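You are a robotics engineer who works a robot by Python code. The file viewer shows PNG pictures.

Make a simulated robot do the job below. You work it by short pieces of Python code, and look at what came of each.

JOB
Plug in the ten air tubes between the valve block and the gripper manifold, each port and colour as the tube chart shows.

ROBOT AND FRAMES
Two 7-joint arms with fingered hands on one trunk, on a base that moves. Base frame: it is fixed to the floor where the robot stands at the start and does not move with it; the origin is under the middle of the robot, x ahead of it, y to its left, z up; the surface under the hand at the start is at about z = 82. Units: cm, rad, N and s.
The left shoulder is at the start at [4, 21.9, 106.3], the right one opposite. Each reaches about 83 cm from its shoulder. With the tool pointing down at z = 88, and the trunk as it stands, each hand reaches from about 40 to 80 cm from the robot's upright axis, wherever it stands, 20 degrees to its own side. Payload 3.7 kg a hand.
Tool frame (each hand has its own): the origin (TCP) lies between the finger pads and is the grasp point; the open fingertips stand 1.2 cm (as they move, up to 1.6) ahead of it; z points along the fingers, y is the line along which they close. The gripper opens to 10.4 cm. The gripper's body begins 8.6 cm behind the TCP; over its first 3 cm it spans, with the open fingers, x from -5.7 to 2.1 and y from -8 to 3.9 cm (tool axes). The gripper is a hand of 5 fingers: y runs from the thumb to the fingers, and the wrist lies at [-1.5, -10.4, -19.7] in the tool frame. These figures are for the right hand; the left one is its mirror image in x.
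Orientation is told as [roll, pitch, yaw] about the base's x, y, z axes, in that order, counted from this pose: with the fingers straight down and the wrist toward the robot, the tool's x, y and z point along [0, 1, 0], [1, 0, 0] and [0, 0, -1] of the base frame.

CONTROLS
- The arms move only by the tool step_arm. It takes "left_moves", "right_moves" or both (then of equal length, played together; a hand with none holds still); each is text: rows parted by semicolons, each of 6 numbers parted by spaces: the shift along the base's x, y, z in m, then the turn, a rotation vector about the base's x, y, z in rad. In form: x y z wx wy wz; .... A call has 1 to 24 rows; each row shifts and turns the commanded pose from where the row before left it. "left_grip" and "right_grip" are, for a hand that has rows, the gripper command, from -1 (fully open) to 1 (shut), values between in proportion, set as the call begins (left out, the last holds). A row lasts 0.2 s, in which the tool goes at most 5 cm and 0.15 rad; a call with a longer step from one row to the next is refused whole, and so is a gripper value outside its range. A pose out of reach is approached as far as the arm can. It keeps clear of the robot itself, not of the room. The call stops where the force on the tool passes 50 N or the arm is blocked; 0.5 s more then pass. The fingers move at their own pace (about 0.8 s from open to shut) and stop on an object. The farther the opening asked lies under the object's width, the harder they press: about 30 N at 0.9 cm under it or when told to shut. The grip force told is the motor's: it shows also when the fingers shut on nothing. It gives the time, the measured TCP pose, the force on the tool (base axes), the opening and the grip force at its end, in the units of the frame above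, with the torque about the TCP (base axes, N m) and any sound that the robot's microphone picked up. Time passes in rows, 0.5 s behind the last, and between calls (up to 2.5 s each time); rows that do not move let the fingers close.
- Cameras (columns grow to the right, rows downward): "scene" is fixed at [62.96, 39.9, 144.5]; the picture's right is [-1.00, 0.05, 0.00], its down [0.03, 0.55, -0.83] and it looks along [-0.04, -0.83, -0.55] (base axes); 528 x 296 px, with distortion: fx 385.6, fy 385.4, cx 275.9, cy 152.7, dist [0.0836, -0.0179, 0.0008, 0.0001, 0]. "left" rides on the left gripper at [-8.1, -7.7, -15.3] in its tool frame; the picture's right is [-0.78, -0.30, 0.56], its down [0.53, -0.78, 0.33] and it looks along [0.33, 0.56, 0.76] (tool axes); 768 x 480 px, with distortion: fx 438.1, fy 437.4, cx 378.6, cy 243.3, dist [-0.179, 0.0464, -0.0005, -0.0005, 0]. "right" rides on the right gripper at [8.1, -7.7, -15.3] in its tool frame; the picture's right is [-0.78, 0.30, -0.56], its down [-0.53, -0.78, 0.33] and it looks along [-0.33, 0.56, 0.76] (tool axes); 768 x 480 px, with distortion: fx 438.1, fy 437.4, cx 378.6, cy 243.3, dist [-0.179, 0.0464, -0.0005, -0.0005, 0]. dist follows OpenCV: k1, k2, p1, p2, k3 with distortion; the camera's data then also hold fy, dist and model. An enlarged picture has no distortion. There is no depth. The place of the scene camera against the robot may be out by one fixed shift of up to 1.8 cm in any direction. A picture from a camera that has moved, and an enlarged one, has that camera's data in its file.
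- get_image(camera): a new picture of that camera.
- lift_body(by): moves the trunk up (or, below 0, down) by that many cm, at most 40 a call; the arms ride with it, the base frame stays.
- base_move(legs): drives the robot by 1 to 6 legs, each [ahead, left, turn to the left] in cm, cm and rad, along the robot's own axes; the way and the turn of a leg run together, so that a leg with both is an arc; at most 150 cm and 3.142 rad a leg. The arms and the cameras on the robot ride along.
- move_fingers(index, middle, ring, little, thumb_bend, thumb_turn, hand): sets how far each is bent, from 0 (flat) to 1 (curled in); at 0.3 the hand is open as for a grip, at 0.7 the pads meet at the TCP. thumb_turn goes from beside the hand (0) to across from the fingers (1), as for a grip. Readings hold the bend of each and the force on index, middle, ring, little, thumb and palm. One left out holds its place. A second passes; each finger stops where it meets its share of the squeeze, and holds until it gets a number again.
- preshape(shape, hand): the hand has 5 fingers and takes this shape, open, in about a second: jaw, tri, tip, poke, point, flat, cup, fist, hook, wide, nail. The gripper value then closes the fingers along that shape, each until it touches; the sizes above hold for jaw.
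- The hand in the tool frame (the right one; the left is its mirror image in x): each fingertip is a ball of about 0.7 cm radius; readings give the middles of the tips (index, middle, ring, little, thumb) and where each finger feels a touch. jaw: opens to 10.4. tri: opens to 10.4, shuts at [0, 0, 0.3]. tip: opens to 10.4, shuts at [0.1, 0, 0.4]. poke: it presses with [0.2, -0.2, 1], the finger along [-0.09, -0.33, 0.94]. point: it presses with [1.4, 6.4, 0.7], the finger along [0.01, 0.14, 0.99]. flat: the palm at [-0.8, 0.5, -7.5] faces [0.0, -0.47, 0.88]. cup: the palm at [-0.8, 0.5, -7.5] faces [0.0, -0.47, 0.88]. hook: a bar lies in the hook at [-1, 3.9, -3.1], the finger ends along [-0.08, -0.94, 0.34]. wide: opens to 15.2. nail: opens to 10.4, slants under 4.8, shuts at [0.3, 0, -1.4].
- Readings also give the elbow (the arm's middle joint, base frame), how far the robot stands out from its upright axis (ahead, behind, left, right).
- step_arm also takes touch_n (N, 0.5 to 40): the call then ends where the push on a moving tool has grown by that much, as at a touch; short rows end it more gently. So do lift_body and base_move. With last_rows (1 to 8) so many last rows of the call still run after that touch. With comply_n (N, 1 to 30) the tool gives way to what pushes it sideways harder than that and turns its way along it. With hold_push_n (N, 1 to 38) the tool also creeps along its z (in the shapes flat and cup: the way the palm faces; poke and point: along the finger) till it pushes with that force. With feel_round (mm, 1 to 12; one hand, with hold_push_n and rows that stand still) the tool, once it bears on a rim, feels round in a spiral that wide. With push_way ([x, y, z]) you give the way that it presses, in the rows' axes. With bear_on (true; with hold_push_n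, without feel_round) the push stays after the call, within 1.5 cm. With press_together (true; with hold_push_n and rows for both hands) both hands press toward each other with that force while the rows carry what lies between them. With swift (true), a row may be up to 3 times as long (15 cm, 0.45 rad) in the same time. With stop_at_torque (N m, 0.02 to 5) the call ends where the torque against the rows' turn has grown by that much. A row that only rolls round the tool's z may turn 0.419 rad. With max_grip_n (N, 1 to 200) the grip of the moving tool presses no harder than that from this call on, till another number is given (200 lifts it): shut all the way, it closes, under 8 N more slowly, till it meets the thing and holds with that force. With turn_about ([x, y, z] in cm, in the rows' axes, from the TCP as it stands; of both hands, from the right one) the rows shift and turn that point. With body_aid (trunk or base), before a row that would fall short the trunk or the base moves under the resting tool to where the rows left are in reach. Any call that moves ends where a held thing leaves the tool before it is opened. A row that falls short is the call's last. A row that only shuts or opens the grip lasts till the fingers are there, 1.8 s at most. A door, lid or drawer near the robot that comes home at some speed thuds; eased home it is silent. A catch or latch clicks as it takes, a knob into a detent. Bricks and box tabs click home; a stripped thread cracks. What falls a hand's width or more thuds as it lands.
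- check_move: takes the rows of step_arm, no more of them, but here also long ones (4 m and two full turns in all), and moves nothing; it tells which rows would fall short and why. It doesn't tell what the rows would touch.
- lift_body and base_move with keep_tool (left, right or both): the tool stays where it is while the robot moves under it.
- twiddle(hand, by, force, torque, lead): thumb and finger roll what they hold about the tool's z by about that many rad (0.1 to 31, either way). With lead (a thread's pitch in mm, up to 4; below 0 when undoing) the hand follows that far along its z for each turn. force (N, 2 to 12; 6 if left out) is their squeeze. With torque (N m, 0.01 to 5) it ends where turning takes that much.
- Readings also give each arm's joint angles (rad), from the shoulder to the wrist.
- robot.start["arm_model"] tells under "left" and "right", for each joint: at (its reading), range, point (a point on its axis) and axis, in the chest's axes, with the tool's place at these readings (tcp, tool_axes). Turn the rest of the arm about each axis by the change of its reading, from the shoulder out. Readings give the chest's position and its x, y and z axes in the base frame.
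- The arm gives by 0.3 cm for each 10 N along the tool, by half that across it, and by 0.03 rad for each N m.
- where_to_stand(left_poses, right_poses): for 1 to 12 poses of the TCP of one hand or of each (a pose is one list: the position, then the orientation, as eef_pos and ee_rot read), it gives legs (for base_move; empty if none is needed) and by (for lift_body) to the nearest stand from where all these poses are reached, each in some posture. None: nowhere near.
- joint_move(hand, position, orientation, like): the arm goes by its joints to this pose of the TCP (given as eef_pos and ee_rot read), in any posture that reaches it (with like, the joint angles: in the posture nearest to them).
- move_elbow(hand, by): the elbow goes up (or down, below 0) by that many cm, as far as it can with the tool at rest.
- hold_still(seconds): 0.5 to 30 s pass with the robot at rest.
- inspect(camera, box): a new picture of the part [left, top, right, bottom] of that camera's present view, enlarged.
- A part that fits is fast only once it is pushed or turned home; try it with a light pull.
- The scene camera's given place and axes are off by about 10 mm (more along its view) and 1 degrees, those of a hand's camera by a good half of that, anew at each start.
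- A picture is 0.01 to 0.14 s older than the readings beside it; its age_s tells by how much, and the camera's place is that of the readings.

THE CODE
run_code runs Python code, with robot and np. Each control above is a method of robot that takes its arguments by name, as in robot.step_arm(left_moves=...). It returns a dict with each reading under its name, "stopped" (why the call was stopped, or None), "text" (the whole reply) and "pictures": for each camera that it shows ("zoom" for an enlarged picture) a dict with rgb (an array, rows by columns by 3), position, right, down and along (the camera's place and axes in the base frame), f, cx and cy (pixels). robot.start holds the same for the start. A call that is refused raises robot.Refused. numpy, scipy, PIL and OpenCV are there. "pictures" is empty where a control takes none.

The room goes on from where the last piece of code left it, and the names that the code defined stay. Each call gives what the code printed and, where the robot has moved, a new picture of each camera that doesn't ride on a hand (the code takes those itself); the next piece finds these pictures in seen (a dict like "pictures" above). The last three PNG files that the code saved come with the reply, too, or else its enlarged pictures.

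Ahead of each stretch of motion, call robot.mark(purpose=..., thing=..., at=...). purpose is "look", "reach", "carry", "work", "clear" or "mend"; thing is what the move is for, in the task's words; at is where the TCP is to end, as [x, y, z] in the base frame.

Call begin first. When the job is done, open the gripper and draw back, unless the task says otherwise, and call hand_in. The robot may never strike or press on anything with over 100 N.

Request:
begin()

```text
The code runs in /workdir/runs/start0.
time_s: 0.0
left_eef_pos: [50.72, -10.17, 112.62]
left_ee_rot: [0.002, 0.002, 0.003]
left_contact_force: [-0.1, -0.1, -0.4]
left_torque: [-0.01, 0.02, -0.02]
left_opening: 10.36
left_grip_force: 0.0
left_shape: jaw
left_bend: [0.3, 0.3, 0.3, 0.3, 0.3, 0.97]
left_finger forces: [0.1, 0.1, 0.1, 0.1, 0.0, 0.1]
left_fingertips: [[-0.64, 5.82, 0.29], [1.15, 5.95, 0.4], [2.83, 6.01, -0.04], [4.28, 5.67, -1.98], [0.0, -5.91, 0.14]]
left_joint angles: [1.976, -0.105, -1.201, 1.108, 1.171, -1.801, 1.122]
left_elbow: [32.38, 16.72, 119.26]
right_eef_pos: [34.07, -40.51, 110.37]
right_ee_rot: [0.002, 0.002, 0.0]
right_contact_force: [-0.4, -0.6, 0.6]
right_torque: [0.06, -0.03, 0.02]
right_opening: 10.36
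right_grip_force: 0.1
right_shape: jaw
right_bend: [0.3, 0.3, 0.3, 0.3, 0.3, 0.97]
right_finger forces: [0.0, 0.0, 0.1, 0.0, 0.1, 0.0]
right_fingertips: [[0.66, 5.8, 0.27], [-1.14, 5.85, 0.44], [-2.77, 5.88, 0.03], [-4.24, 5.66, -1.83], [0.15, -5.87, 0.18]]
right_joint angles: [0.354, 1.709, 0.45, 1.984, 1.756, -1.66, 0.471]
right_elbow: [3.8, -53.21, 111.95]
trunk travel left (down, up): [-30.0, 17.1]
robot x, y, heading: [-0.16, 0.3, 0.004]
stands out: [58.4, 39.9, 27.6, 60.3]
chest position: [0.04, -0.33, 106.16]
chest axes: [[1.0, 0.0, -0.0009], [0.0, 1.0, 0.0025], [0.0009, -0.0025, 1.0]]
at 0 s; pictures: scene
```

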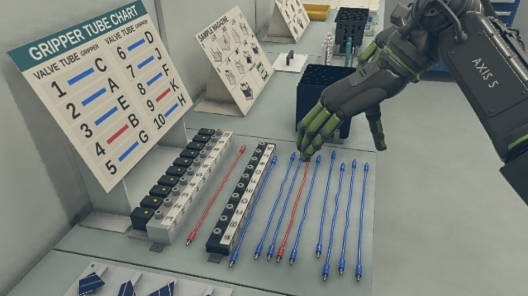

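```python
import numpy as np, cv2
from PIL import Image
print(robot.start.keys())
print({k:(v if k!='rgb' else v.shape) for k,v in robot.start['pictures']['scene'].items()})
def save(p,name): Image.fromarray(p['rgb']).save(name)
r=robot.inspect(camera='scene',box=[0,0,200,200]); save(r['pictures']['zoom'],'a.png')
print({k:(v if k!='rgb' else v.shape) for k,v in r['pictures']['zoom'].items()})
r=robot.inspect(camera='scene',box=[120,110,390,296]); save(r['pictures']['zoom'],'b.png')
r=robot.get_image(camera='left'); save(r['pictures']['left'],'c.png')
print(r['text'])
print(robot.start['arm_model'])
```

```text
dict_keys(['stopped', 'text', 'time_s', 'left_eef_pos', 'left_ee_rot', 'left_contact_force', 'left_torque', 'left_opening', 'left_grip_force', 'left_shape', 'left_bend', 'left_finger forces', 'left_fingertips', 'left_joint angles', 'left_elbow', 'right_eef_pos', 'right_ee_rot', 'right_contact_force', 'right_torque', 'right_opening', 'right_grip_force', 'right_shape', 'right_bend', 'right_finger forces', 'right_fingertips', 'right_joint angles', 'right_elbow', 'trunk travel left (down, up)', 'robot x, y, heading', 'stands out', 'chest position', 'chest axes', 'pictures', 'arm_model'])
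{'position': array([ 62.96,  39.9 , 144.5 ]), 'right': array([-0.9987,  0.0512,  0.    ]), 'down': array([ 0.0283,  0.5529, -0.8327]), 'along': array([-0.0426, -0.8317, -0.5537]), 'f': 385.6, 'cx': 275.9, 'cy': 152.7, 'fy': 385.4, 'dist': array([ 0.0836, -0.0179,  0.0008,  0.0001,  0.    ]), 'model': 'radial', 'age_s': 0.118, 'rgb': (296, 528, 3)}
{'position': array([ 62.96,  39.9 , 144.5 ]), 'right': array([-0.9987,  0.0512,  0.    ]), 'down': array([ 0.0283,  0.5529, -0.8327]), 'along': array([-0.0426, -0.8317, -0.5537]), 'f': 577.4, 'cx': 403.9, 'cy': 225.5, 'age_s': 0.118, 'rgb': (296, 528, 3)}
taken
{'left': {'at': [1.97641, -0.10489, -1.20131, 1.10811, 1.17146, -1.80188, 1.12312], 'range': [[-1.15192, 2.96706], [-0.40143, 2.56563], [-2.56563, 2.56563], [0.03491, 2.51327], [-2.86234, 2.86234], [-2.00713, 2.00713], [-3.00197, 3.00197]], 'point': [[3.9, 15.33, 0.02], [3.9, 22.18, 0.01], [12.6, 21.19, 3.75], [32.41, 17.04, 13.08], [36.13, 9.48, 17.64], [40.1, -7.96, 26.4], [43.41, -7.97, 22.01]], 'axis': [[0.0, -1.0, 0.0025], [-0.3954, 0.0023, 0.9185], [-0.9135, 0.1038, -0.3934], [0.3339, -0.3614, -0.8706], [-0.1996, 0.8755, -0.44], [-0.7189, -0.436, -0.5413], [-0.6024, 0.0022, 0.7982]], 'slides': [False, False, False, False, False, False, False], 'tcp': [50.56, -9.52, 6.69], 'tool_axes': [[-0.0014, 1.0, -0.0038], [1.0, 0.0014, 0.0007], [0.0007, -0.0038, -1.0]]}, 'right': {'at': [0.355, 1.7092, 0.45082, 1.98392, 1.75493, -1.66051, 0.47089], 'range': [[-1.15192, 2.96706], [-0.40143, 2.56563], [-2.56563, 2.56563], [0.03491, 2.51327], [-2.86234, 2.86234], [-2.00713, 2.00713], [-3.00197, 3.00197]], 'point': [[3.9, -14.79, 0.1], [3.9, -21.65, 0.12], [3.45, -31.07, 1.37], [3.77, -52.93, 5.73], [10.37, -50.44, 12.22], [23.39, -41.39, 24.25], [26.71, -41.41, 19.86]], 'axis': [[0.0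, -1.0, 0.0025], [-0.9373, -0.0009, -0.3484], [-0.0481, -0.9901, 0.1318], [-0.7189, 0.1259, 0.6836], [0.6544, 0.4542, 0.6046], [0.362, -0.8901, 0.2768], [0.6025, -0.0031, -0.7981]], 'slides': [False, False, False, False, False, False, False], 'tcp': [33.86, -39.97, 4.53], 'tool_axes': [[0.0, 1.0, -0.0039], [1.0, 0.0, 0.0009], [0.0009, -0.0039, -1.0]]}}
at 0 s; pictures: a.png, b.png, c.png
```

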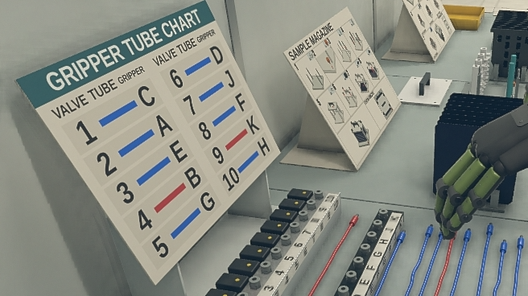

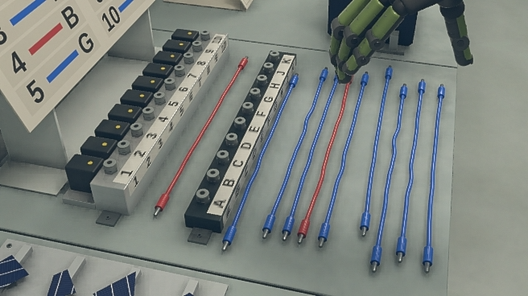

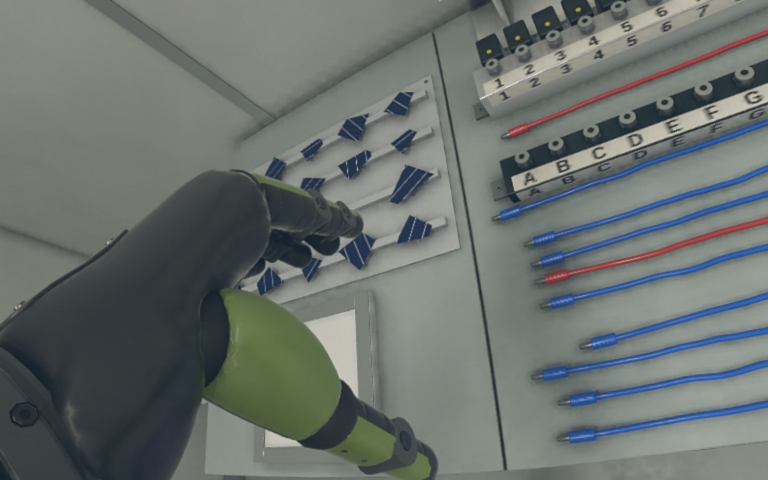

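```python
r=robot.get_image(camera='right'); save(r['pictures']['right'],'a.png'); R0=r['pictures']['right']
print({k:(v if k!='rgb' else v.shape) for k,v in R0.items()})
r=robot.get_image(camera='left'); L0=r['pictures']['left']
print({k:(v if k!='rgb' else v.shape) for k,v in L0.items()})
r=robot.inspect(camera='left',box=[460,0,768,200]); save(r['pictures']['zoom'],'b.png')
r=robot.inspect(camera='left',box=[480,170,680,295]); save(r['pictures']['zoom'],'c.png')
```

```text
{'position': array([ 26.44, -32.47, 125.75]), 'right': array([ 0.297 , -0.7771,  0.5549]), 'down': array([-0.778 , -0.5339, -0.3311]), 'along': array([ 0.5536, -0.3334, -0.7631]), 'f': 438.1, 'cx': 378.6, 'cy': 243.3, 'fy': 437.4, 'dist': array([-0.179 ,  0.0464, -0.0005, -0.0005,  0.    ]), 'model': 'radial', 'age_s': 0.042, 'rgb': (480, 768, 3)}
{'position': array([ 43.01, -18.23, 127.79]), 'right': array([-0.2962, -0.7752, -0.5579]), 'down': array([-0.7773,  0.5351, -0.3309]), 'along': array([ 0.555 ,  0.3356, -0.7611]), 'f': 438.1, 'cx': 378.6, 'cy': 243.3, 'fy': 437.4, 'dist': array([-0.179 ,  0.0464, -0.0005, -0.0005,  0.    ]), 'model': 'radial', 'age_s': 0.034, 'rgb': (480, 768, 3)}
at 0 s; pictures: a.png, b.png, c.png
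```

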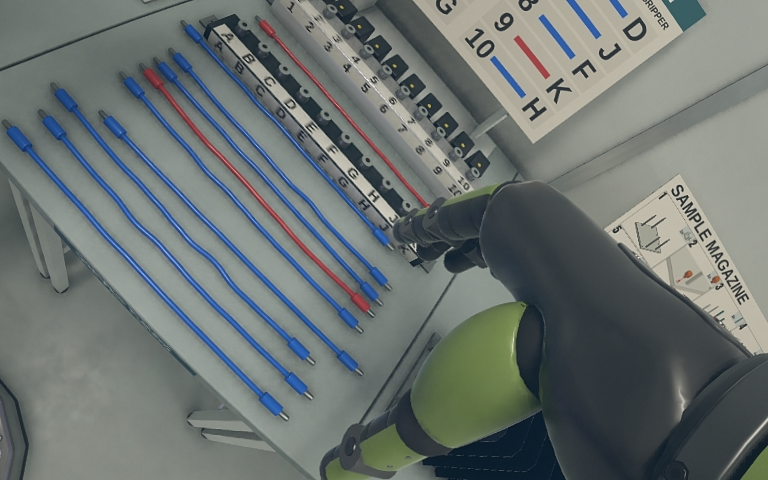

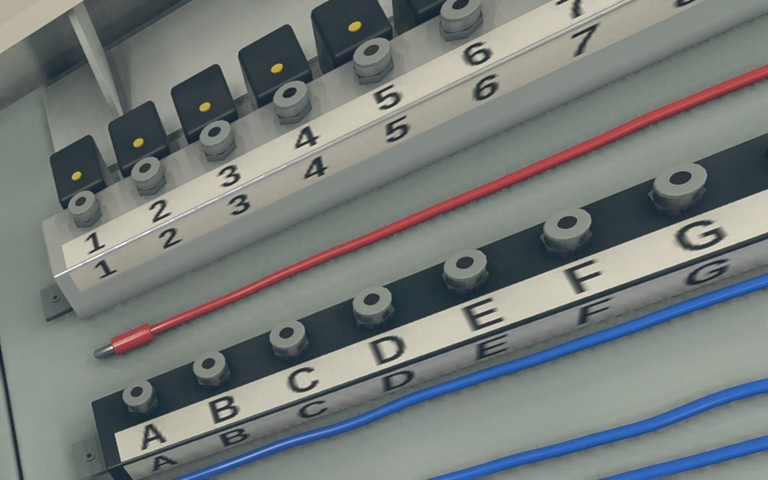

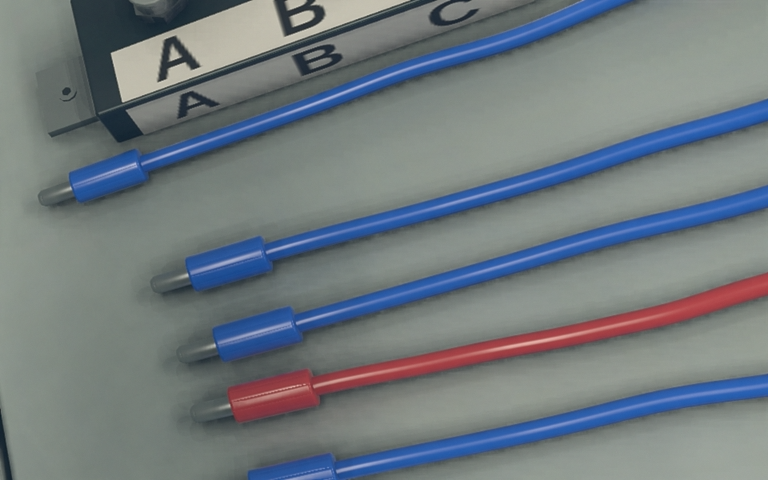

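```python
def camK(p):
    return np.array([[p['f'],0,p['cx']],[0,p.get('fy',p['f']),p['cy']],[0,0,1.]])
def camR(p): return np.array([p['right'],p['down'],p['along']],float)
def camD(p): return np.array(p.get('dist',np.zeros(5)),float)
def ray(p,uv):
    n=cv2.undistortPointsIter(np.array([[uv]],float),camK(p),camD(p),None,None,(cv2.TERM_CRITERIA_COUNT|cv2.TERM_CRITERIA_EPS,50,1e-9))[0,0]
    d=camR(p).T@np.array([n[0],n[1],1.]); return np.array(p['position'],float),d/np.linalg.norm(d)
def onz(p,uv,z):
    o,d=ray(p,uv); return o+d*(z-o[2])/d[2]
def proj(p,X):
    X=np.atleast_2d(np.array(X,float)); c=(X-p['position'])@camR(p).T
    return cv2.projectPoints(c,np.zeros(3),np.zeros(3),camK(p),camD(p))[0][:,0]
def tri(obs):
    A=np.zeros((3,3));b=np.zeros(3);rs=[]
    for p,uv in obs:
        o,d=ray(p,uv);M=np.eye(3)-np.outer(d,d);A+=M;b+=M@o;rs.append((o,M))
    X=np.linalg.solve(A,b); return X,[float(np.linalg.norm(M@(X-o))) for o,M in rs]
def zoom(cam,box,name=None):
    p=robot.inspect(camera=cam,box=[int(x) for x in box])['pictures']['zoom']
    if name: save(p,name)
    return p
np.set_printoptions(precision=2,suppress=True)
Z1=zoom('right',[170,0,410,150],'a.png')
Z2=zoom('right',[310,110,550,260],'b.png')
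Z3=zoom('right',[220,250,476,430],'c.png')
for z in (Z1,Z2,Z3): print({k:(v if k!='rgb' else v.shape) for k,v in z.items()})
```

```text
{'position': array([ 26.44, -32.47, 125.75]), 'right': array([ 0.3 , -0.78,  0.55]), 'down': array([-0.78, -0.53, -0.33]), 'along': array([ 0.55, -0.33, -0.76]), 'f': 1200.6, 'cx': 654.2, 'cy': 738.3, 'age_s': 0.042, 'rgb': (480, 768, 3)}
{'position': array([ 26.44, -32.47, 125.75]), 'right': array([ 0.3 , -0.78,  0.55]), 'down': array([-0.78, -0.53, -0.33]), 'along': array([ 0.55, -0.33, -0.76]), 'f': 1339.5, 'cx': 216.5, 'cy': 427.1, 'age_s': 0.042, 'rgb': (480, 768, 3)}
{'position': array([ 26.44, -32.47, 125.75]), 'right': array([ 0.3 , -0.78,  0.55]), 'down': array([-0.78, -0.53, -0.33]), 'along': array([ 0.55, -0.33, -0.76]), 'f': 1096.7, 'cx': 466.9, 'cy': -16.9, 'age_s': 0.042, 'rgb': (480, 768, 3)}
at 0 s; pictures: a.png, b.png, c.png
```

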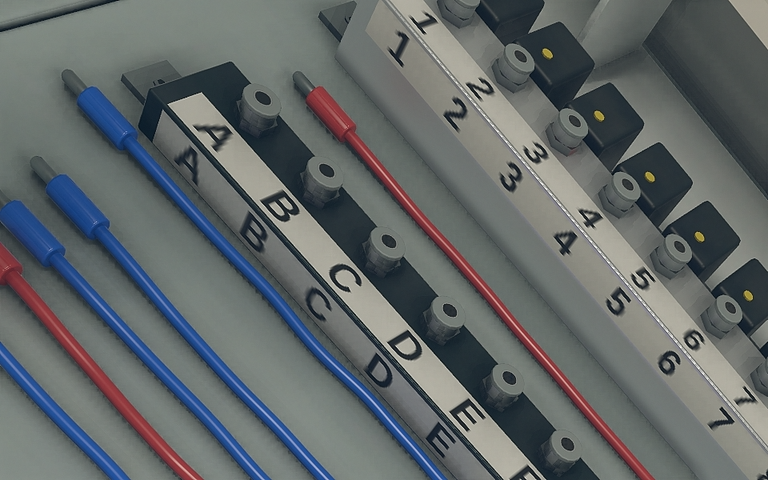

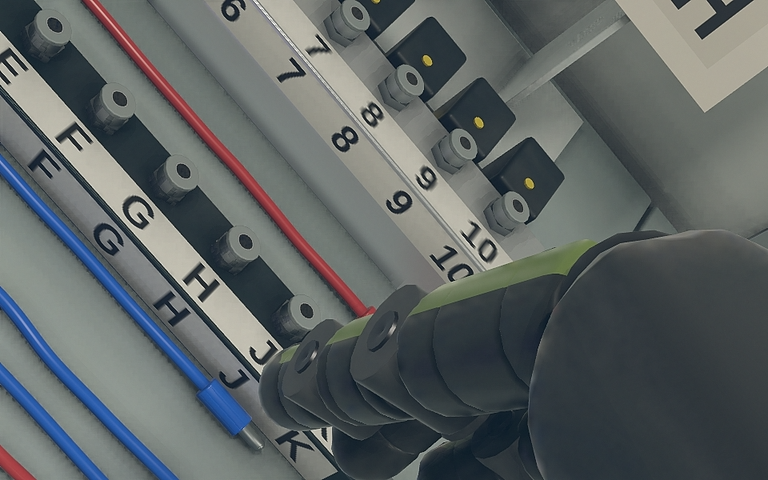

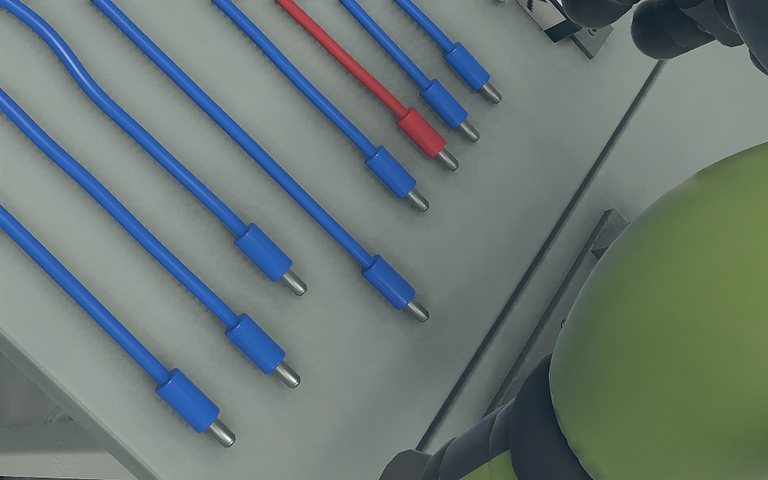

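```python
ZL1=zoom('left',[460,0,768,200]); ZL2=zoom('left',[480,170,680,295])
Lp={'A':(138,391),'B':(211,363),'C':(288,333),'D':(373,299),'E':(466,263),'F':(568,222),'G':(681,177),'1':(83,203),'2':(148,170),'3':(217,134),'4':(292,95),'5':(373,53),'6':(462,8)}
Rp={'A':(263,97),'B':(325,170),'C':(387,241),'D':(449,311),'E':(509,378),'F':(567,443),'2':(517,58),'3':(572,123),'4':(624,185),'5':(676,247),'6':(726,308)}
for k in Rp:
    X,e=tri([(ZL1,Lp[k]),(Z1,Rp[k])]); print(k,X,np.round(e,2))
X,e=tri([(ZL2,(40,198)),(Z1,(65,71))]);print('tube1 tip',X,e)
X,e=tri([(ZL2,(153,285)),(Z1,(34,158))]);print('tube2 tip',X,e)
X,e=tri([(ZL1,(95,354)),(Z1,(296,73))]);print('tube0 tip',X,e)
S1=zoom('scene',[125,170,285,265],'a.png')
S2=zoom('scene',[180,120,380,200],'b.png')
S3=zoom('scene',[220,200,390,290],'c.png')
```

```text
A [ 75.11 -20.51  82.45] [0.6 0.6]
B [ 73.7  -24.57  82.6 ] [0.55 0.55]
C [ 72.51 -28.59  82.59] [0.56 0.56]
D [ 71.32 -32.68  82.6 ] [0.57 0.57]
E [ 69.98 -36.68  82.8 ] [0.59 0.59]
F [ 68.69 -40.64  83.  ] [0.57 0.57]
2 [ 86.96 -28.47  85.05] [0.5 0.5]
3 [ 85.76 -32.55  85.08] [0.53 0.53]
4 [ 84.29 -36.5   85.35] [0.51 0.51]
5 [ 83.03 -40.5   85.43] [0.52 0.52]
6 [ 81.64 -44.44  85.56] [0.52 0.52]
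tube1 tip [ 72.15 -13.04  78.89] [0.6618179865653299, 0.6618179865653161]
tube2 tip [ 66.58 -14.91  79.16] [0.6816141716813854, 0.6816141716813935]
tube0 tip [ 82.35 -19.83  78.74] [0.6097016267816396, 0.609701626781656]
at 0 s; pictures: a.png, b.png, c.png
```

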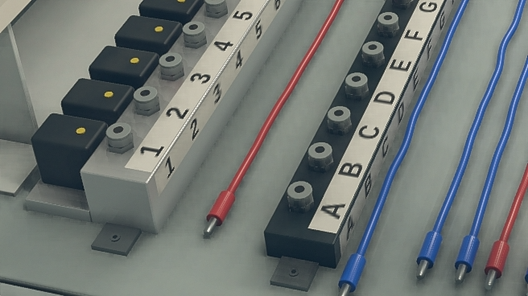

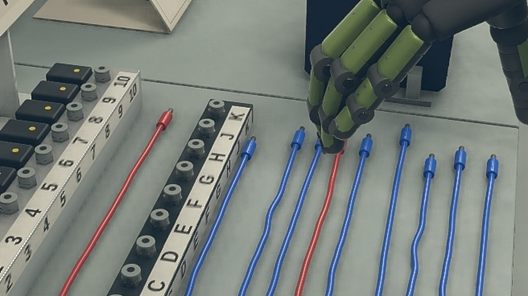

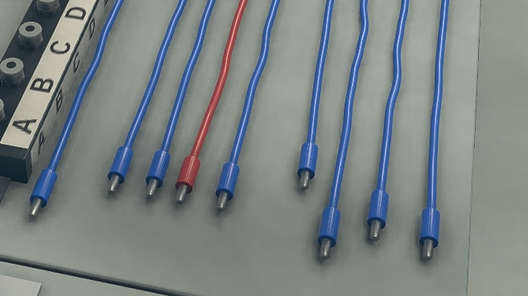

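```python
import time, os
print(os.cpu_count())
from scipy.spatial.transform import Rotation as Rot
from scipy.optimize import least_squares
np.set_printoptions(precision=3,suppress=True)
def zpix2full(z,full,uv):
    o,d=ray(z,uv); return proj(full,o+d*50)[0]
S0=robot.get_image(camera='scene')['pictures']['scene']
def hole(cam,full,uv,half=None,show=None):
    H,W=full['rgb'].shape[:2]; w=W/6;h=H/6
    l=min(max(uv[0]-w/2,0),W-w); t=min(max(uv[1]-h/2,0),H-h)
    z=zoom(cam,[l,t,l+w,t+h]); o,d=ray(full,uv); c=proj(z,o+d*50)[0]
    return z,c
t0=time.time()
z,c=hole('left',L0,zpix2full(ZL1,L0,Lp['C']));print(time.time()-t0,c,z['f'])
save(z,'a.png')
z,c=hole('right',R0,zpix2full(Z1,R0,Rp['C']));print(c,z['f'])
save(z,'b.png')
z,c=hole('scene',S0,zpix2full(S1,S0,(339,115)));print(c,z['f'])
save(z,'c.png')
print(repr(L0['right']),L0['position'],robot.start['left_eef_pos'],robot.start['left_ee_rot'])
```

```text
2
1.5415122509002686 [365.511 253.099] 2195.7
[399.399 255.38 ] 2256.2
[267.672 151.93 ] 2287.9
array([-0.296, -0.775, -0.558]) [ 43.01 -18.23 127.79] [50.72, -10.17, 112.62] [0.002, 0.002, 0.003]
at 0 s; pictures: a.png, b.png, c.png
```

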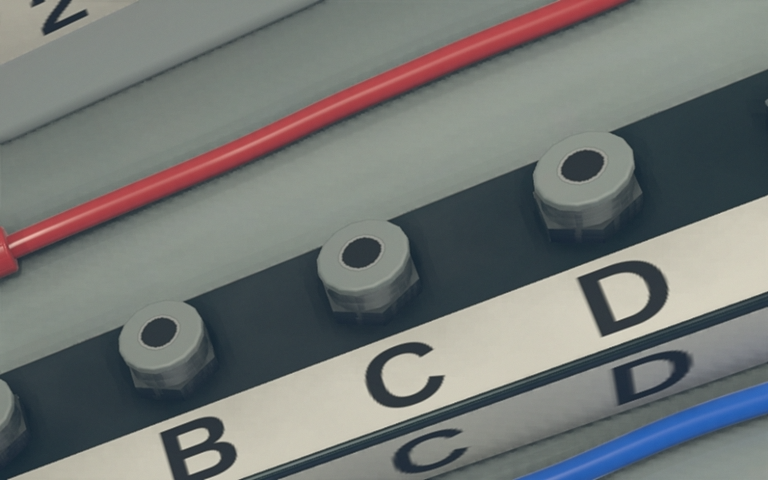

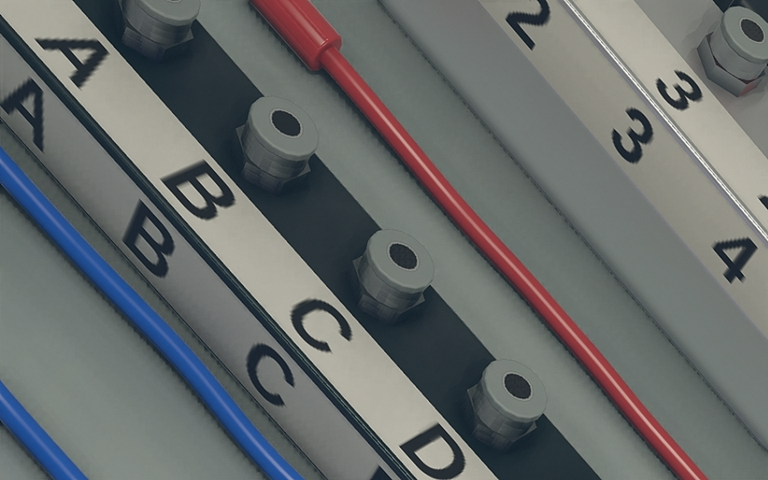

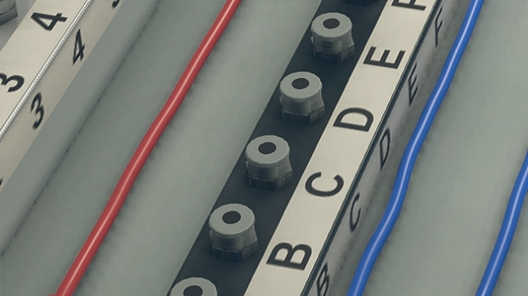

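```python
def find_hole(z,c,rad,search=1.5):
    # rad: expected hole radius in px
    g=cv2.GaussianBlur(cv2.cvtColor(z['rgb'],cv2.COLOR_RGB2GRAY).astype(np.float32),(0,0),0.8)
    H,W=g.shape; m=int(rad*(search+2.5))
    x0,x1=max(int(c[0])-m,0),min(int(c[0])+m,W); y0,y1=max(int(c[1])-m,0),min(int(c[1])+m,H)
    if x1-x0<5 or y1-y0<5: return None
    sub=g[y0:y1,x0:x1]; cands=[]
    for th in np.arange(45,125,5):
        cs,_=cv2.findContours((sub<th).astype(np.uint8),cv2.RETR_LIST,cv2.CHAIN_APPROX_NONE)
        for k in cs:
            if len(k)<12: continue
            A=cv2.contourArea(k)
            (ex,ey),(a,b),ang=cv2.fitEllipse(k)
            if not(0.72*rad<max(a,b)/2<1.3*rad) or min(a,b)/max(a,b)<0.3: continue
            if abs(A/(np.pi*a*b/4)-1)>0.04: continue
            if cv2.arcLength(k,True)>1.15*np.pi*np.sqrt((a*a+b*b)/2): continue
            if not(0<=ex<sub.shape[1] and 0<=ey<sub.shape[0]) or sub[int(ey),int(ex)]>=th: continue
            d=np.hypot(ex+x0-c[0],ey+y0-c[1])
            if d<search*rad: cands.append((ex+x0,ey+y0,max(a,b)/2+0.5,d))
    if len(cands)<2: return None
    cands=np.array(cands); b=cands[np.argmin(cands[:,3])]
    k=cands[np.hypot(cands[:,0]-b[0],cands[:,1]-b[1])<3]
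    return np.median(k[:,:3],0)
def nrm(z,uv): return np.array([(uv[0]-z['cx'])/z['f'],(uv[1]-z['cy'])/z['f']])
MAN='ABCDEFGHJK'; VAL=[str(i) for i in range(1,11)]
init={'left':[(ZL1,k,v) for k,v in Lp.items()],
 'right':[(Z1,k,v) for k,v in Rp.items()]+[(Z2,k,v) for k,v in {'G':(183,171),'H':(244,242),'J':(305,311),'7':(356,14),'8':(409,79),'9':(464,143),'10':(517,206)}.items()],
 'scene':[(S1,k,v) for k,v in {'A':(300,189),'B':(320,150),'C':(339,113),'D':(356,79),'E':(372,47),'F':(388,17),'1':(119,130),'2':(146,94),'3':(171,60),'4':(194,28)}.items()]+[(S2,k,v) for k,v in {'G':(184,166),'H':(196,144),'J':(206,123),'K':(216,104),'5':(28,171),'6':(44,149),'7':(60,129),'8':(75,108),'9':(89,89),'10':(102,70)}.items()]}
FULL={'left':L0,'right':R0,'scene':S0}
OBS=[]  # (cam, pose dict, port, normalized coords)
rads=[]
for cam,lst in init.items():
    full=FULL[cam]
    for zz,k,v in lst:
        uv=zpix2full(zz,full,v); z,c=hole(cam,full,uv)
        X=onz(full,uv,86); depth=(X-full['position'])@full['along']
        h=find_hole(z,c,0.37*z['f']/depth,search=2)
        if h is None: print(cam,k,'none'); continue
        OBS.append((cam,{q:np.array(z[q]) for q in('position','right','down','along')},k,nrm(z,h)))
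        print(cam,k,np.round(h[:2]-c,1),round(h[2]*depth/z['f'],3))
```

```text
left A [-4.6  2. ] 0.371
left B [-7.6  1. ] 0.38
left C [-4.4 -0.7] 0.397
left D [-4.   0.3] 0.415
left E [-3.4 -1.1] 0.432
left F [-2.1  0.5] 0.457
left G [-1.7  1.5] 0.477
left 1 [-6.8 -4.2] 0.394
left 2 [-8.5 -5.3] 0.408
left 3 [-7.  -5.5] 0.427
left 4 [-6.3 -5.7] 0.44
left 5 [-4.5 -6.8] 0.456
left 6 none
right A [-0.4  2. ] 0.391
right B [2.3 0.8] 0.38
right C [3.3 0.5] 0.372
right D [ 1.  -1.7] 0.367
right E [ 0.2 -0.1] 0.356
right F [0.5 2.2] 0.351
right 2 [ 6.4 -3.2] 0.4
right 3 [ 4.4 -4. ] 0.389
right 4 [ 6.7 -1.3] 0.383
right 5 [ 6.5 -0.6] 0.38
right 6 [ 8.1 -0.8] 0.373
right G [ 0.1 -0.2] 0.349
right H [ 2.6 -1. ] 0.344
right J [ 2.6 -0.4] 0.346
right 7 [ 1.7 -1.7] 0.37
right 8 [ 4.8 -0.7] 0.367
right 9 [ 1.7 -0.4] 0.365
right 10 [ 1.  -0.7] 0.371
scene A [-1.3 -0.1] 0.352
scene B [-0.7 -1.2] 0.347
scene C [-1.  -0.4] 0.339
scene D [-0.1 -0.9] 0.341
scene E [ 0.6 -0.4] 0.346
scene F [-0.6  0.5] 0.34
scene 1 [-1.8 -0.8] 0.371
scene 2 [-1.9 -2.5] 0.373
scene 3 [-2.  -2.9] 0.363
scene 4 [-1.6 -2.3] 0.372
scene G [ 0.6 -2. ] 0.338
scene H [-0.8 -2.4] 0.331
scene J [ 0.8 -1.9] 0.339
scene K [ 0.8 -2.9] 0.339
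scene 5 [-5.   1.3] 0.354
scene 6 [-2.5 -1.9] 0.357
scene 7 [-2.3 -6.5] 0.366
scene 8 [-2.1 -5.9] 0.362
scene 9 [-1.7 -6.7] 0.367
scene 10 [-0.9 -5.1] 0.356
at 0 s; pictures: 069_zoom.png, 070_zoom.png, 071_zoom.png
```

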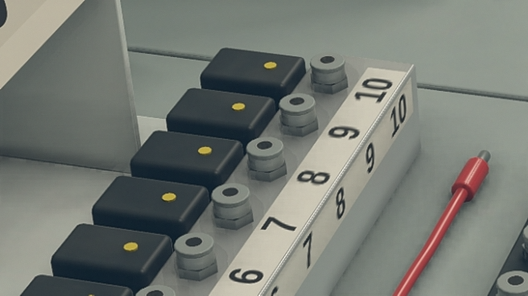

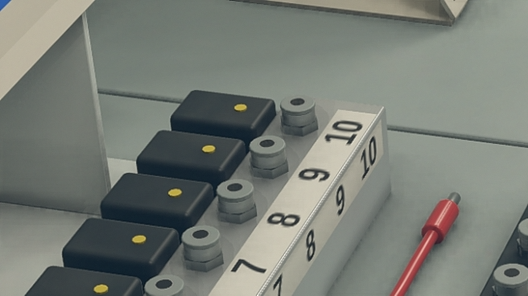

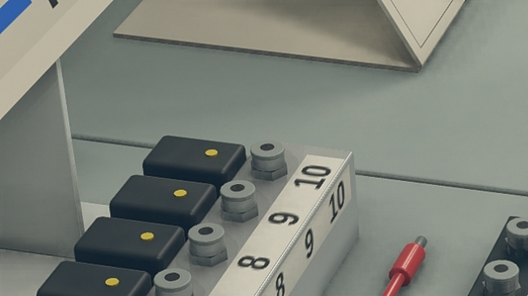

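```python
CAMS=['left','right','scene']
def corr(p,cam,x):
    i=CAMS.index(cam); w=x[6*i:6*i+3]; t=x[6*i+3:6*i+6]
    R=np.array([p['right'],p['down'],p['along']],float)
    U_,_,Vt=np.linalg.svd(R); R=U_@Vt
    return Rot.from_rotvec(w).as_matrix()@R, np.array(p['position'],float)+R.T@t
def portX(k,x):
    b=x[18:23] if k in MAN else x[23:28]
    i=MAN.index(k) if k in MAN else VAL.index(k)
    return b[:3]+i*b[4]*np.array([np.sin(b[3]),-np.cos(b[3]),0])
def resid(x):
    r=[]
    for cam,p,k,n in OBS:
        R,o=corr(p,cam,x); c=R@(portX(k,x)-o); r+=list((c[:2]/c[2]-n)/0.0006)
    for i,(sr,st) in enumerate([(0.007,0.5),(0.007,0.5),(0.012,1.0)]):
        r+=list(x[6*i:6*i+3]/sr)+list(x[6*i+3:6*i+6]/st)
    return np.array(r)
x0=np.zeros(28); x0[18:23]=[72,-20,86,-0.3,4];x0[23:28]=[84,-24,88,-0.3,4]
s=least_squares(resid,x0); XC=s.x
print(XC[:18].reshape(3,6)); print(XC[18:].reshape(2,5)); print(np.sqrt(np.mean(s.fun[:-18]**2)))
print(np.sqrt(np.diag(np.linalg.inv(s.jac.T@s.jac)))[18:])
def fix(p,cam):
    R,o=corr(p,cam,XC); q=dict(p); q['right'],q['down'],q['along']=R; q['position']=o; return q
for nm,a,b in [('t1',(ZL2,(40,198)),(Z1,(65,71))),('t2',(ZL2,(153,285)),(Z1,(34,158))),('t0',(ZL1,(95,354)),(Z1,(296,73)))]:
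    print(nm,tri([(fix(a[0],'left'),a[1]),(fix(b[0],'right'),b[1])]))
```

```text
[[-0.003  0.002  0.004  0.542 -0.206 -0.121]
 [-0.003  0.009 -0.004 -0.307 -0.271 -0.39 ]
 [-0.003  0.001  0.001 -0.639  0.396 -0.053]]
[[ 73.238 -20.431  84.682  -0.288   4.043]
 [ 85.822 -24.172  87.302  -0.287   4.042]]
0.11159694424070643
[0.612 0.387 0.702 0.005 0.055 0.75  0.42  0.692 0.005 0.055]
t1 (array([ 70.275, -13.4  ,  81.52 ]), [0.017016503506580773, 0.01701650350659058])
t2 (array([ 65.091, -15.143,  81.593]), [0.007266152087788471, 0.007266152087801681])
t0 (array([ 79.799, -19.836,  81.528]), [0.020167462665913488, 0.020167462665921697])
at 0 s; pictures: none, as the robot has not moved
```

```python
def frame():
    yaw=(XC[21]+XC[26])/2
    U=np.array([np.sin(yaw),-np.cos(yaw),0]);V=np.array([np.cos(yaw),np.sin(yaw),0]); O=np.array([XC[18],XC[19],0])
    return O,U,V,yaw
O,U,V,YAW=frame(); Zv=np.array([0,0,1.])
def W(u,v,z): return O+u*U+v*V+z*Zv
def uvz(X): d=np.array(X)-O; return np.array([d@U,d@V,d[2]])
def ortho(p,z,u0,u1,v0,v1,s=12):
    uu,vv=np.meshgrid(np.arange(u0,u1,1/s),np.arange(v1,v0,-1/s))
    X=O+uu[...,None]*U+vv[...,None]*V+z*Zv
    c=(X.reshape(-1,3)-p['position'])@camR(p).T
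    m=proj(p,X.reshape(-1,3)); m[(c[:,2]<1)|(np.hypot(c[:,0],c[:,1])>1.45*c[:,2])]=-10
    m=m.reshape(uu.shape+(2,)).astype(np.float32)
    return cv2.remap(p['rgb'],m[...,0],m[...,1],cv2.INTER_CUBIC)
def grid(im,u0,u1,v0,v1,s,step=5):
    im=im.copy()
    for u in np.arange(np.ceil(u0/step)*step,u1,step):
        x=int((u-u0)*s); cv2.line(im,(x,0),(x,8),(255,255,0),1); cv2.putText(im,str(int(u)),(x-8,20),0,0.4,(255,255,0),1)
    for v in np.arange(np.ceil(v0/step)*step,v1,step):
        y=int((v1-v)*s); cv2.line(im,(0,y),(8,y),(255,255,0),1); cv2.putText(im,str(int(v)),(10,y+4),0,0.4,(255,255,0),1)
    return im
Image.fromarray(grid(ortho(fix(R0,'right'),81.6,-20,55,-40,25,14),-20,55,-40,25,14)).save('a.png')
Image.fromarray(grid(ortho(fix(S0,'scene'),81.6,-20,75,-40,35,11),-20,75,-40,35,11)).save('b.png')
sc=fix(S0,'scene');rc=fix(R0,'right');lc=fix(L0,'left')
for nm,a,b in [('chart LR',(194,104),(533,143)),('10',(163,125),(484,45)),('H',(184,99),(533,108))]:
    X,e=tri([(sc,a),(rc,b)]);print(nm,uvz(X),e)
X,e=tri([(sc,(143,3)),(rc,(706,15))]);print('chart UR',uvz(X),e)
print('robot',uvz([0,0,0]))
Image.fromarray(cv2.resize(S0['rgb'],None,fx=2,fy=2,interpolation=cv2.INTER_CUBIC)).save('c.png')
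```

```text
chart LR [39.229 21.361 93.399] [0.07677135716974288, 0.07677135716975617]
10 [22.574 22.498 96.013] [0.7856865377582621, 0.785686537758241]
H [34.768 21.911 96.88 ] [0.043651506142467704, 0.04365150614249069]
chart UR [ 39.184  31.589 121.138] [0.44414581302325173, 0.44414581302322315]
robot [  1.184 -76.025   0.   ]
at 0 s; pictures: a.png, b.png, c.png
```

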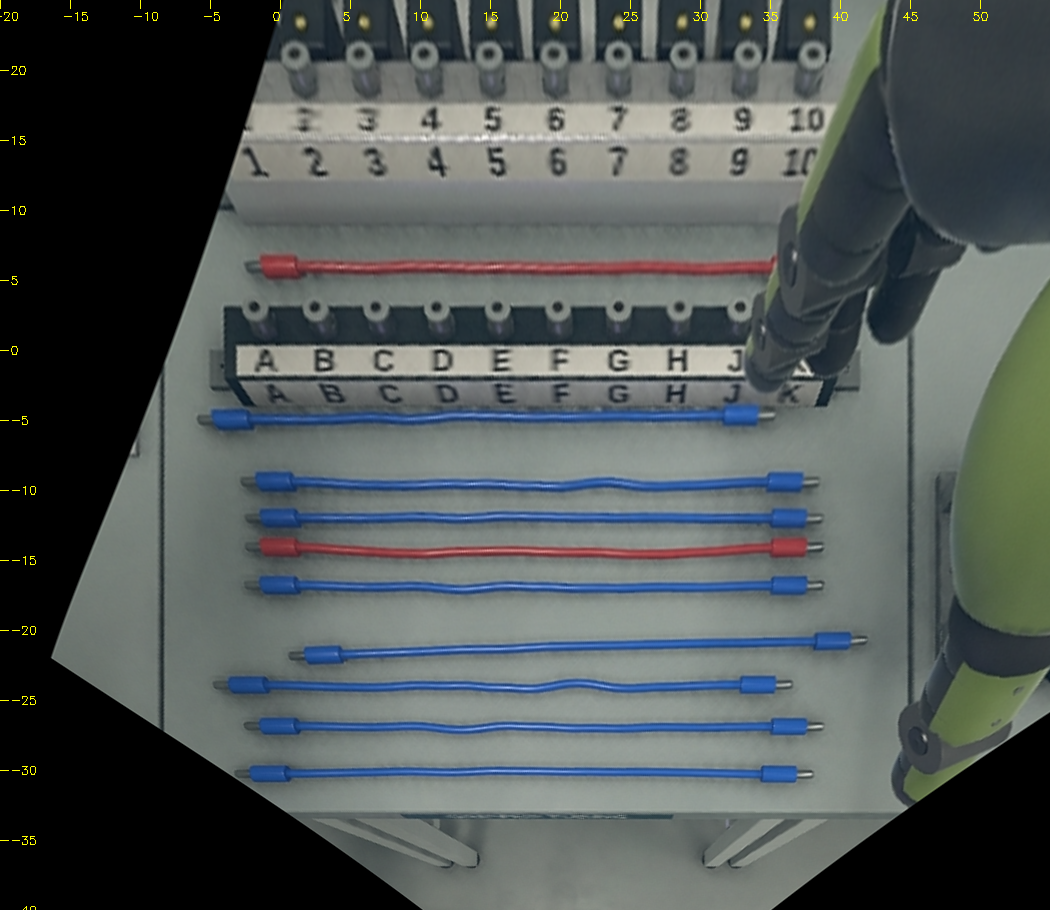

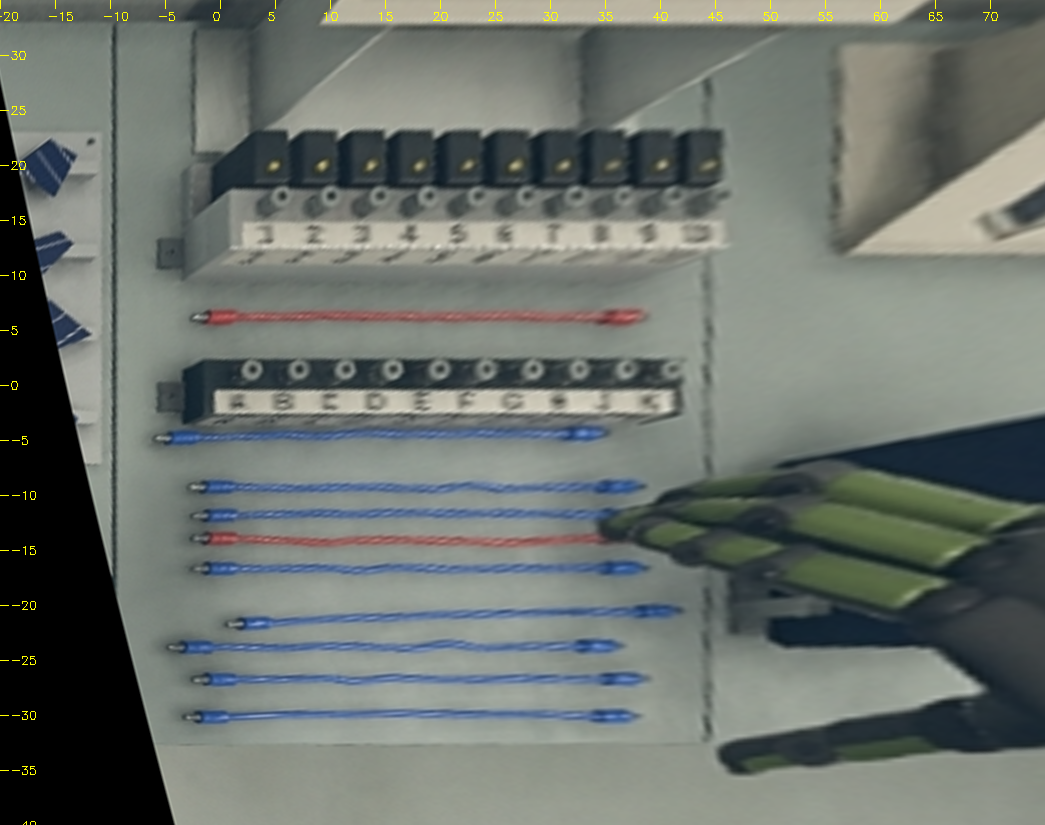

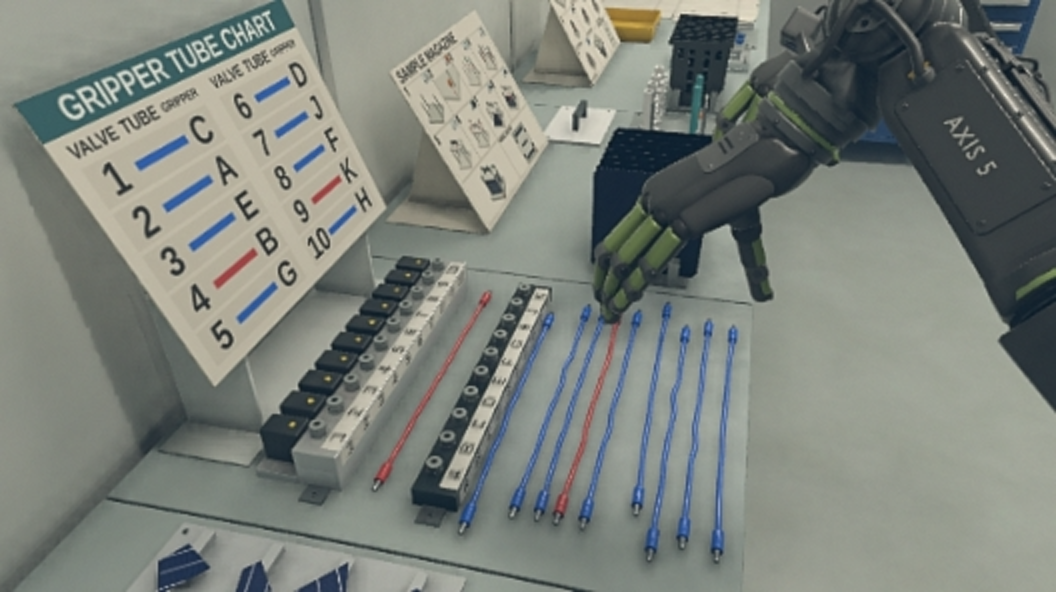

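```python
print('leg feet',uvz(onz(rc,(58,291),0)),uvz(onz(rc,(45,276),0)),uvz(onz(rc,(188,418),0)),uvz(onz(rc,(203,434),0)))
for z in (10,20,30): print('base front',z,onz(rc,(28,430),z),onz(rc,(20,400),z),onz(rc,(25,470),z))
za=zoom('scene',[270,0,430,160],'a.png')
zb=zoom('right',[330,300,618,480],'b.png')
zc=zoom('scene',[120,200,250,265],'c.png')
```

```text
leg feet [ -5.541 -27.852   0.   ] [-10.657 -27.702   0.   ] [ 41.347 -27.386   0.   ] [ 47.201 -27.836   0.   ]
base front 10 [ 17.311 -20.748  10.   ] [ 21.927 -15.961  10.   ] [ 10.208 -24.612  10.   ]
base front 20 [ 18.09  -21.714  20.   ] [ 22.308 -17.341  20.   ] [ 11.6   -25.246  20.   ]
base front 30 [ 18.869 -22.681  30.   ] [ 22.689 -18.72   30.   ] [ 12.991 -25.879  30.   ]
at 0 s; pictures: a.png, b.png, c.png
```

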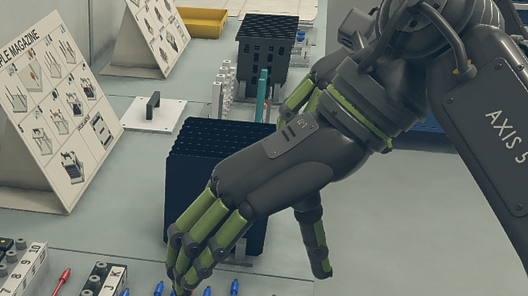

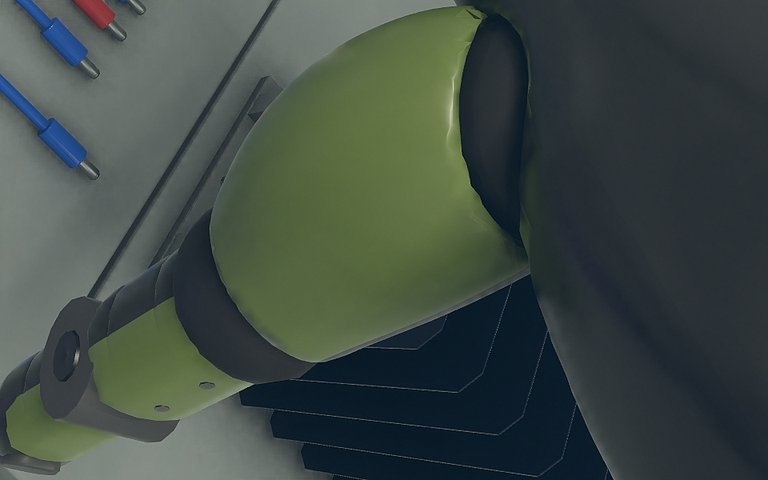

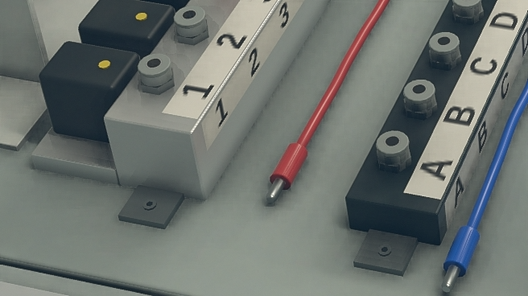

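```python
def onu(p,uv,u):
    o,d=ray(p,uv); return o+d*((u-(o-O)@U)/(d@U))
def onv(p,uv,v):
    o,d=ray(p,uv); return o+d*((v-(o-O)@V)/(d@V))
zc_=fix(zc,'scene'); za_=fix(za,'scene'); zb_=fix(zb,'right')
TZ=80.95
for nm,bl,br,tl,tr in [('man',(347,228),(440,244),(346,197),(437,209)),('val',(120,181),(203,197),(104,120),(191,131))]:
    a=uvz(onz(zc_,bl,TZ));b=uvz(onz(zc_,br,TZ)); print(nm,a,b,uvz(onu(zc_,tl,a[0])),uvz(onu(zc_,tr,b[0])))
print('yellow',uvz(onu(zc_,(104,65),0)),uvz(onu(zc_,(140,17),4.04)))
z_=uvz(onu(zc_,(104,65),0))[2]
print('solenoid',[uvz(onz(zc_,q,z_)) for q in [(40,76),(104,87),(138,52),(67,41)]])
print('wafer corners', [uvz(onu(za_,q,49.5)) for q in [(163,245),(165,160),(265,250)]])
for z in (96,98,100): print(z,[uvz(onz(zb_,q,z)) for q in [(417,348),(459,392),(498,434),(538,477)]],uvz(onz(za_,(185,118),z)),uvz(onz(za_,(168,155),z)))
AM=robot.start['arm_model']
def rotm(ax,a):
    ax=ax/np.linalg.norm(ax); K=np.array([[0,-ax[2],ax[1]],[ax[2],0,-ax[0]],[-ax[1],ax[0],0]]); return np.eye(3)+np.sin(a)*K+(1-np.cos(a))*K@K
ARM={h:dict(at=np.array(AM[h]['at']),P=np.array(AM[h]['point']),A=np.array(AM[h]['axis']),tcp=np.array(AM[h]['tcp']),T=Rot.from_matrix(np.array(AM[h]['tool_axes']).T).as_matrix(),lim=np.array(AM[h]['range'])) for h in AM}
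def fk(h,q):
    m=ARM[h];R=np.eye(3);t=np.zeros(3);pts=[];axs=[]
    for i in range(7):
        p=R@m['P'][i]+t;a=R@m['A'][i];pts.append(p);axs.append(a/np.linalg.norm(a))
        Ri=rotm(a,q[i]-m['at'][i]);R=Ri@R;t=Ri@(t-p)+p
    return R@m['tcp']+t,R@m['T'],np.array(pts),np.array(axs)
R_DOWN=np.array([[0,1,0],[1,0,0],[0,0,-1.]]).T
def rpy2R(r): return Rot.from_euler('xyz',r).as_matrix()@R_DOWN
def R2rpy(R): return Rot.from_matrix(R@R_DOWN.T).as_euler('xyz')
for h in ARM:
    p,R,pts,ax=fk(h,ARM[h]['at']); print(h,(pts-p)@R,ax[6]@R,np.linalg.norm(pts[3]-pts[1]),np.linalg.norm(pts[5]-pts[3]))
```

```text
man [-3.033  1.653 80.95 ] [-2.914 -3.414 80.95 ] [-3.033  1.459 83.289] [-2.914 -3.437 83.529]
val [-2.811 14.787 80.95 ] [-2.817  9.923 80.95 ] [-2.811 14.83  85.428] [-2.817  9.807 85.803]
yellow [-0.    16.183 86.5  ] [ 4.04  16.233 86.494]
solenoid [array([-1.579, 19.046, 86.5  ]), array([-1.546, 15.32 , 86.5  ]), array([ 1.371, 14.921, 86.5  ]), array([ 1.272, 19.118, 86.5  ])]
wafer corners [array([49.5  , -7.29 , 81.641]), array([49.5  , -7.177, 97.284]), array([ 49.5  , -24.414,  83.057])]
96 [array([ 51.061, -23.033,  96.   ]), array([ 53.683, -23.023,  96.   ]), array([ 56.186, -23.049,  96.   ]), array([ 58.802, -23.074,  96.   ])] [71.935 -6.58  96.   ] [54.476 -6.743 96.   ]
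98 [array([ 49.278, -24.279,  98.   ]), array([ 51.726, -24.269,  98.   ]), array([ 54.062, -24.294,  98.   ]), array([ 56.503, -24.317,  98.   ])] [66.654 -7.402 98.   ] [49.919 -7.559 98.   ]
100 [array([ 47.496, -25.524, 100.   ]), array([ 49.769, -25.515, 100.   ]), array([ 51.937, -25.538, 100.   ]), array([ 54.204, -25.56 , 100.   ])] [ 61.373  -8.225 100.   ] [ 45.362  -8.375 100.   ]
left [[ 24.94  -46.63    6.543]
 [ 31.79  -46.62    6.527]
 [ 30.774 -37.919   2.797]
 [ 26.561 -18.108  -6.504]
 [ 18.978 -14.396 -11.032]
 [  1.5   -10.444 -19.723]
 [  1.502  -7.137 -15.331]] [ 0.    -0.602 -0.799] 31.78151349448292 29.352316773978846
right [[ 25.197 -29.964   4.305]
 [ 18.337 -29.964   4.312]
 [  8.912 -30.413   3.098]
 [-12.965 -30.089  -1.177]
 [-10.5   -23.483  -7.67 ]
 [ -1.497 -10.452 -19.724]
 [ -1.5    -7.136 -15.331]] [0.    0.602 0.799] 31.779354933667236 29.34461449738265
at 0 s; pictures: none, as the robot has not moved
```

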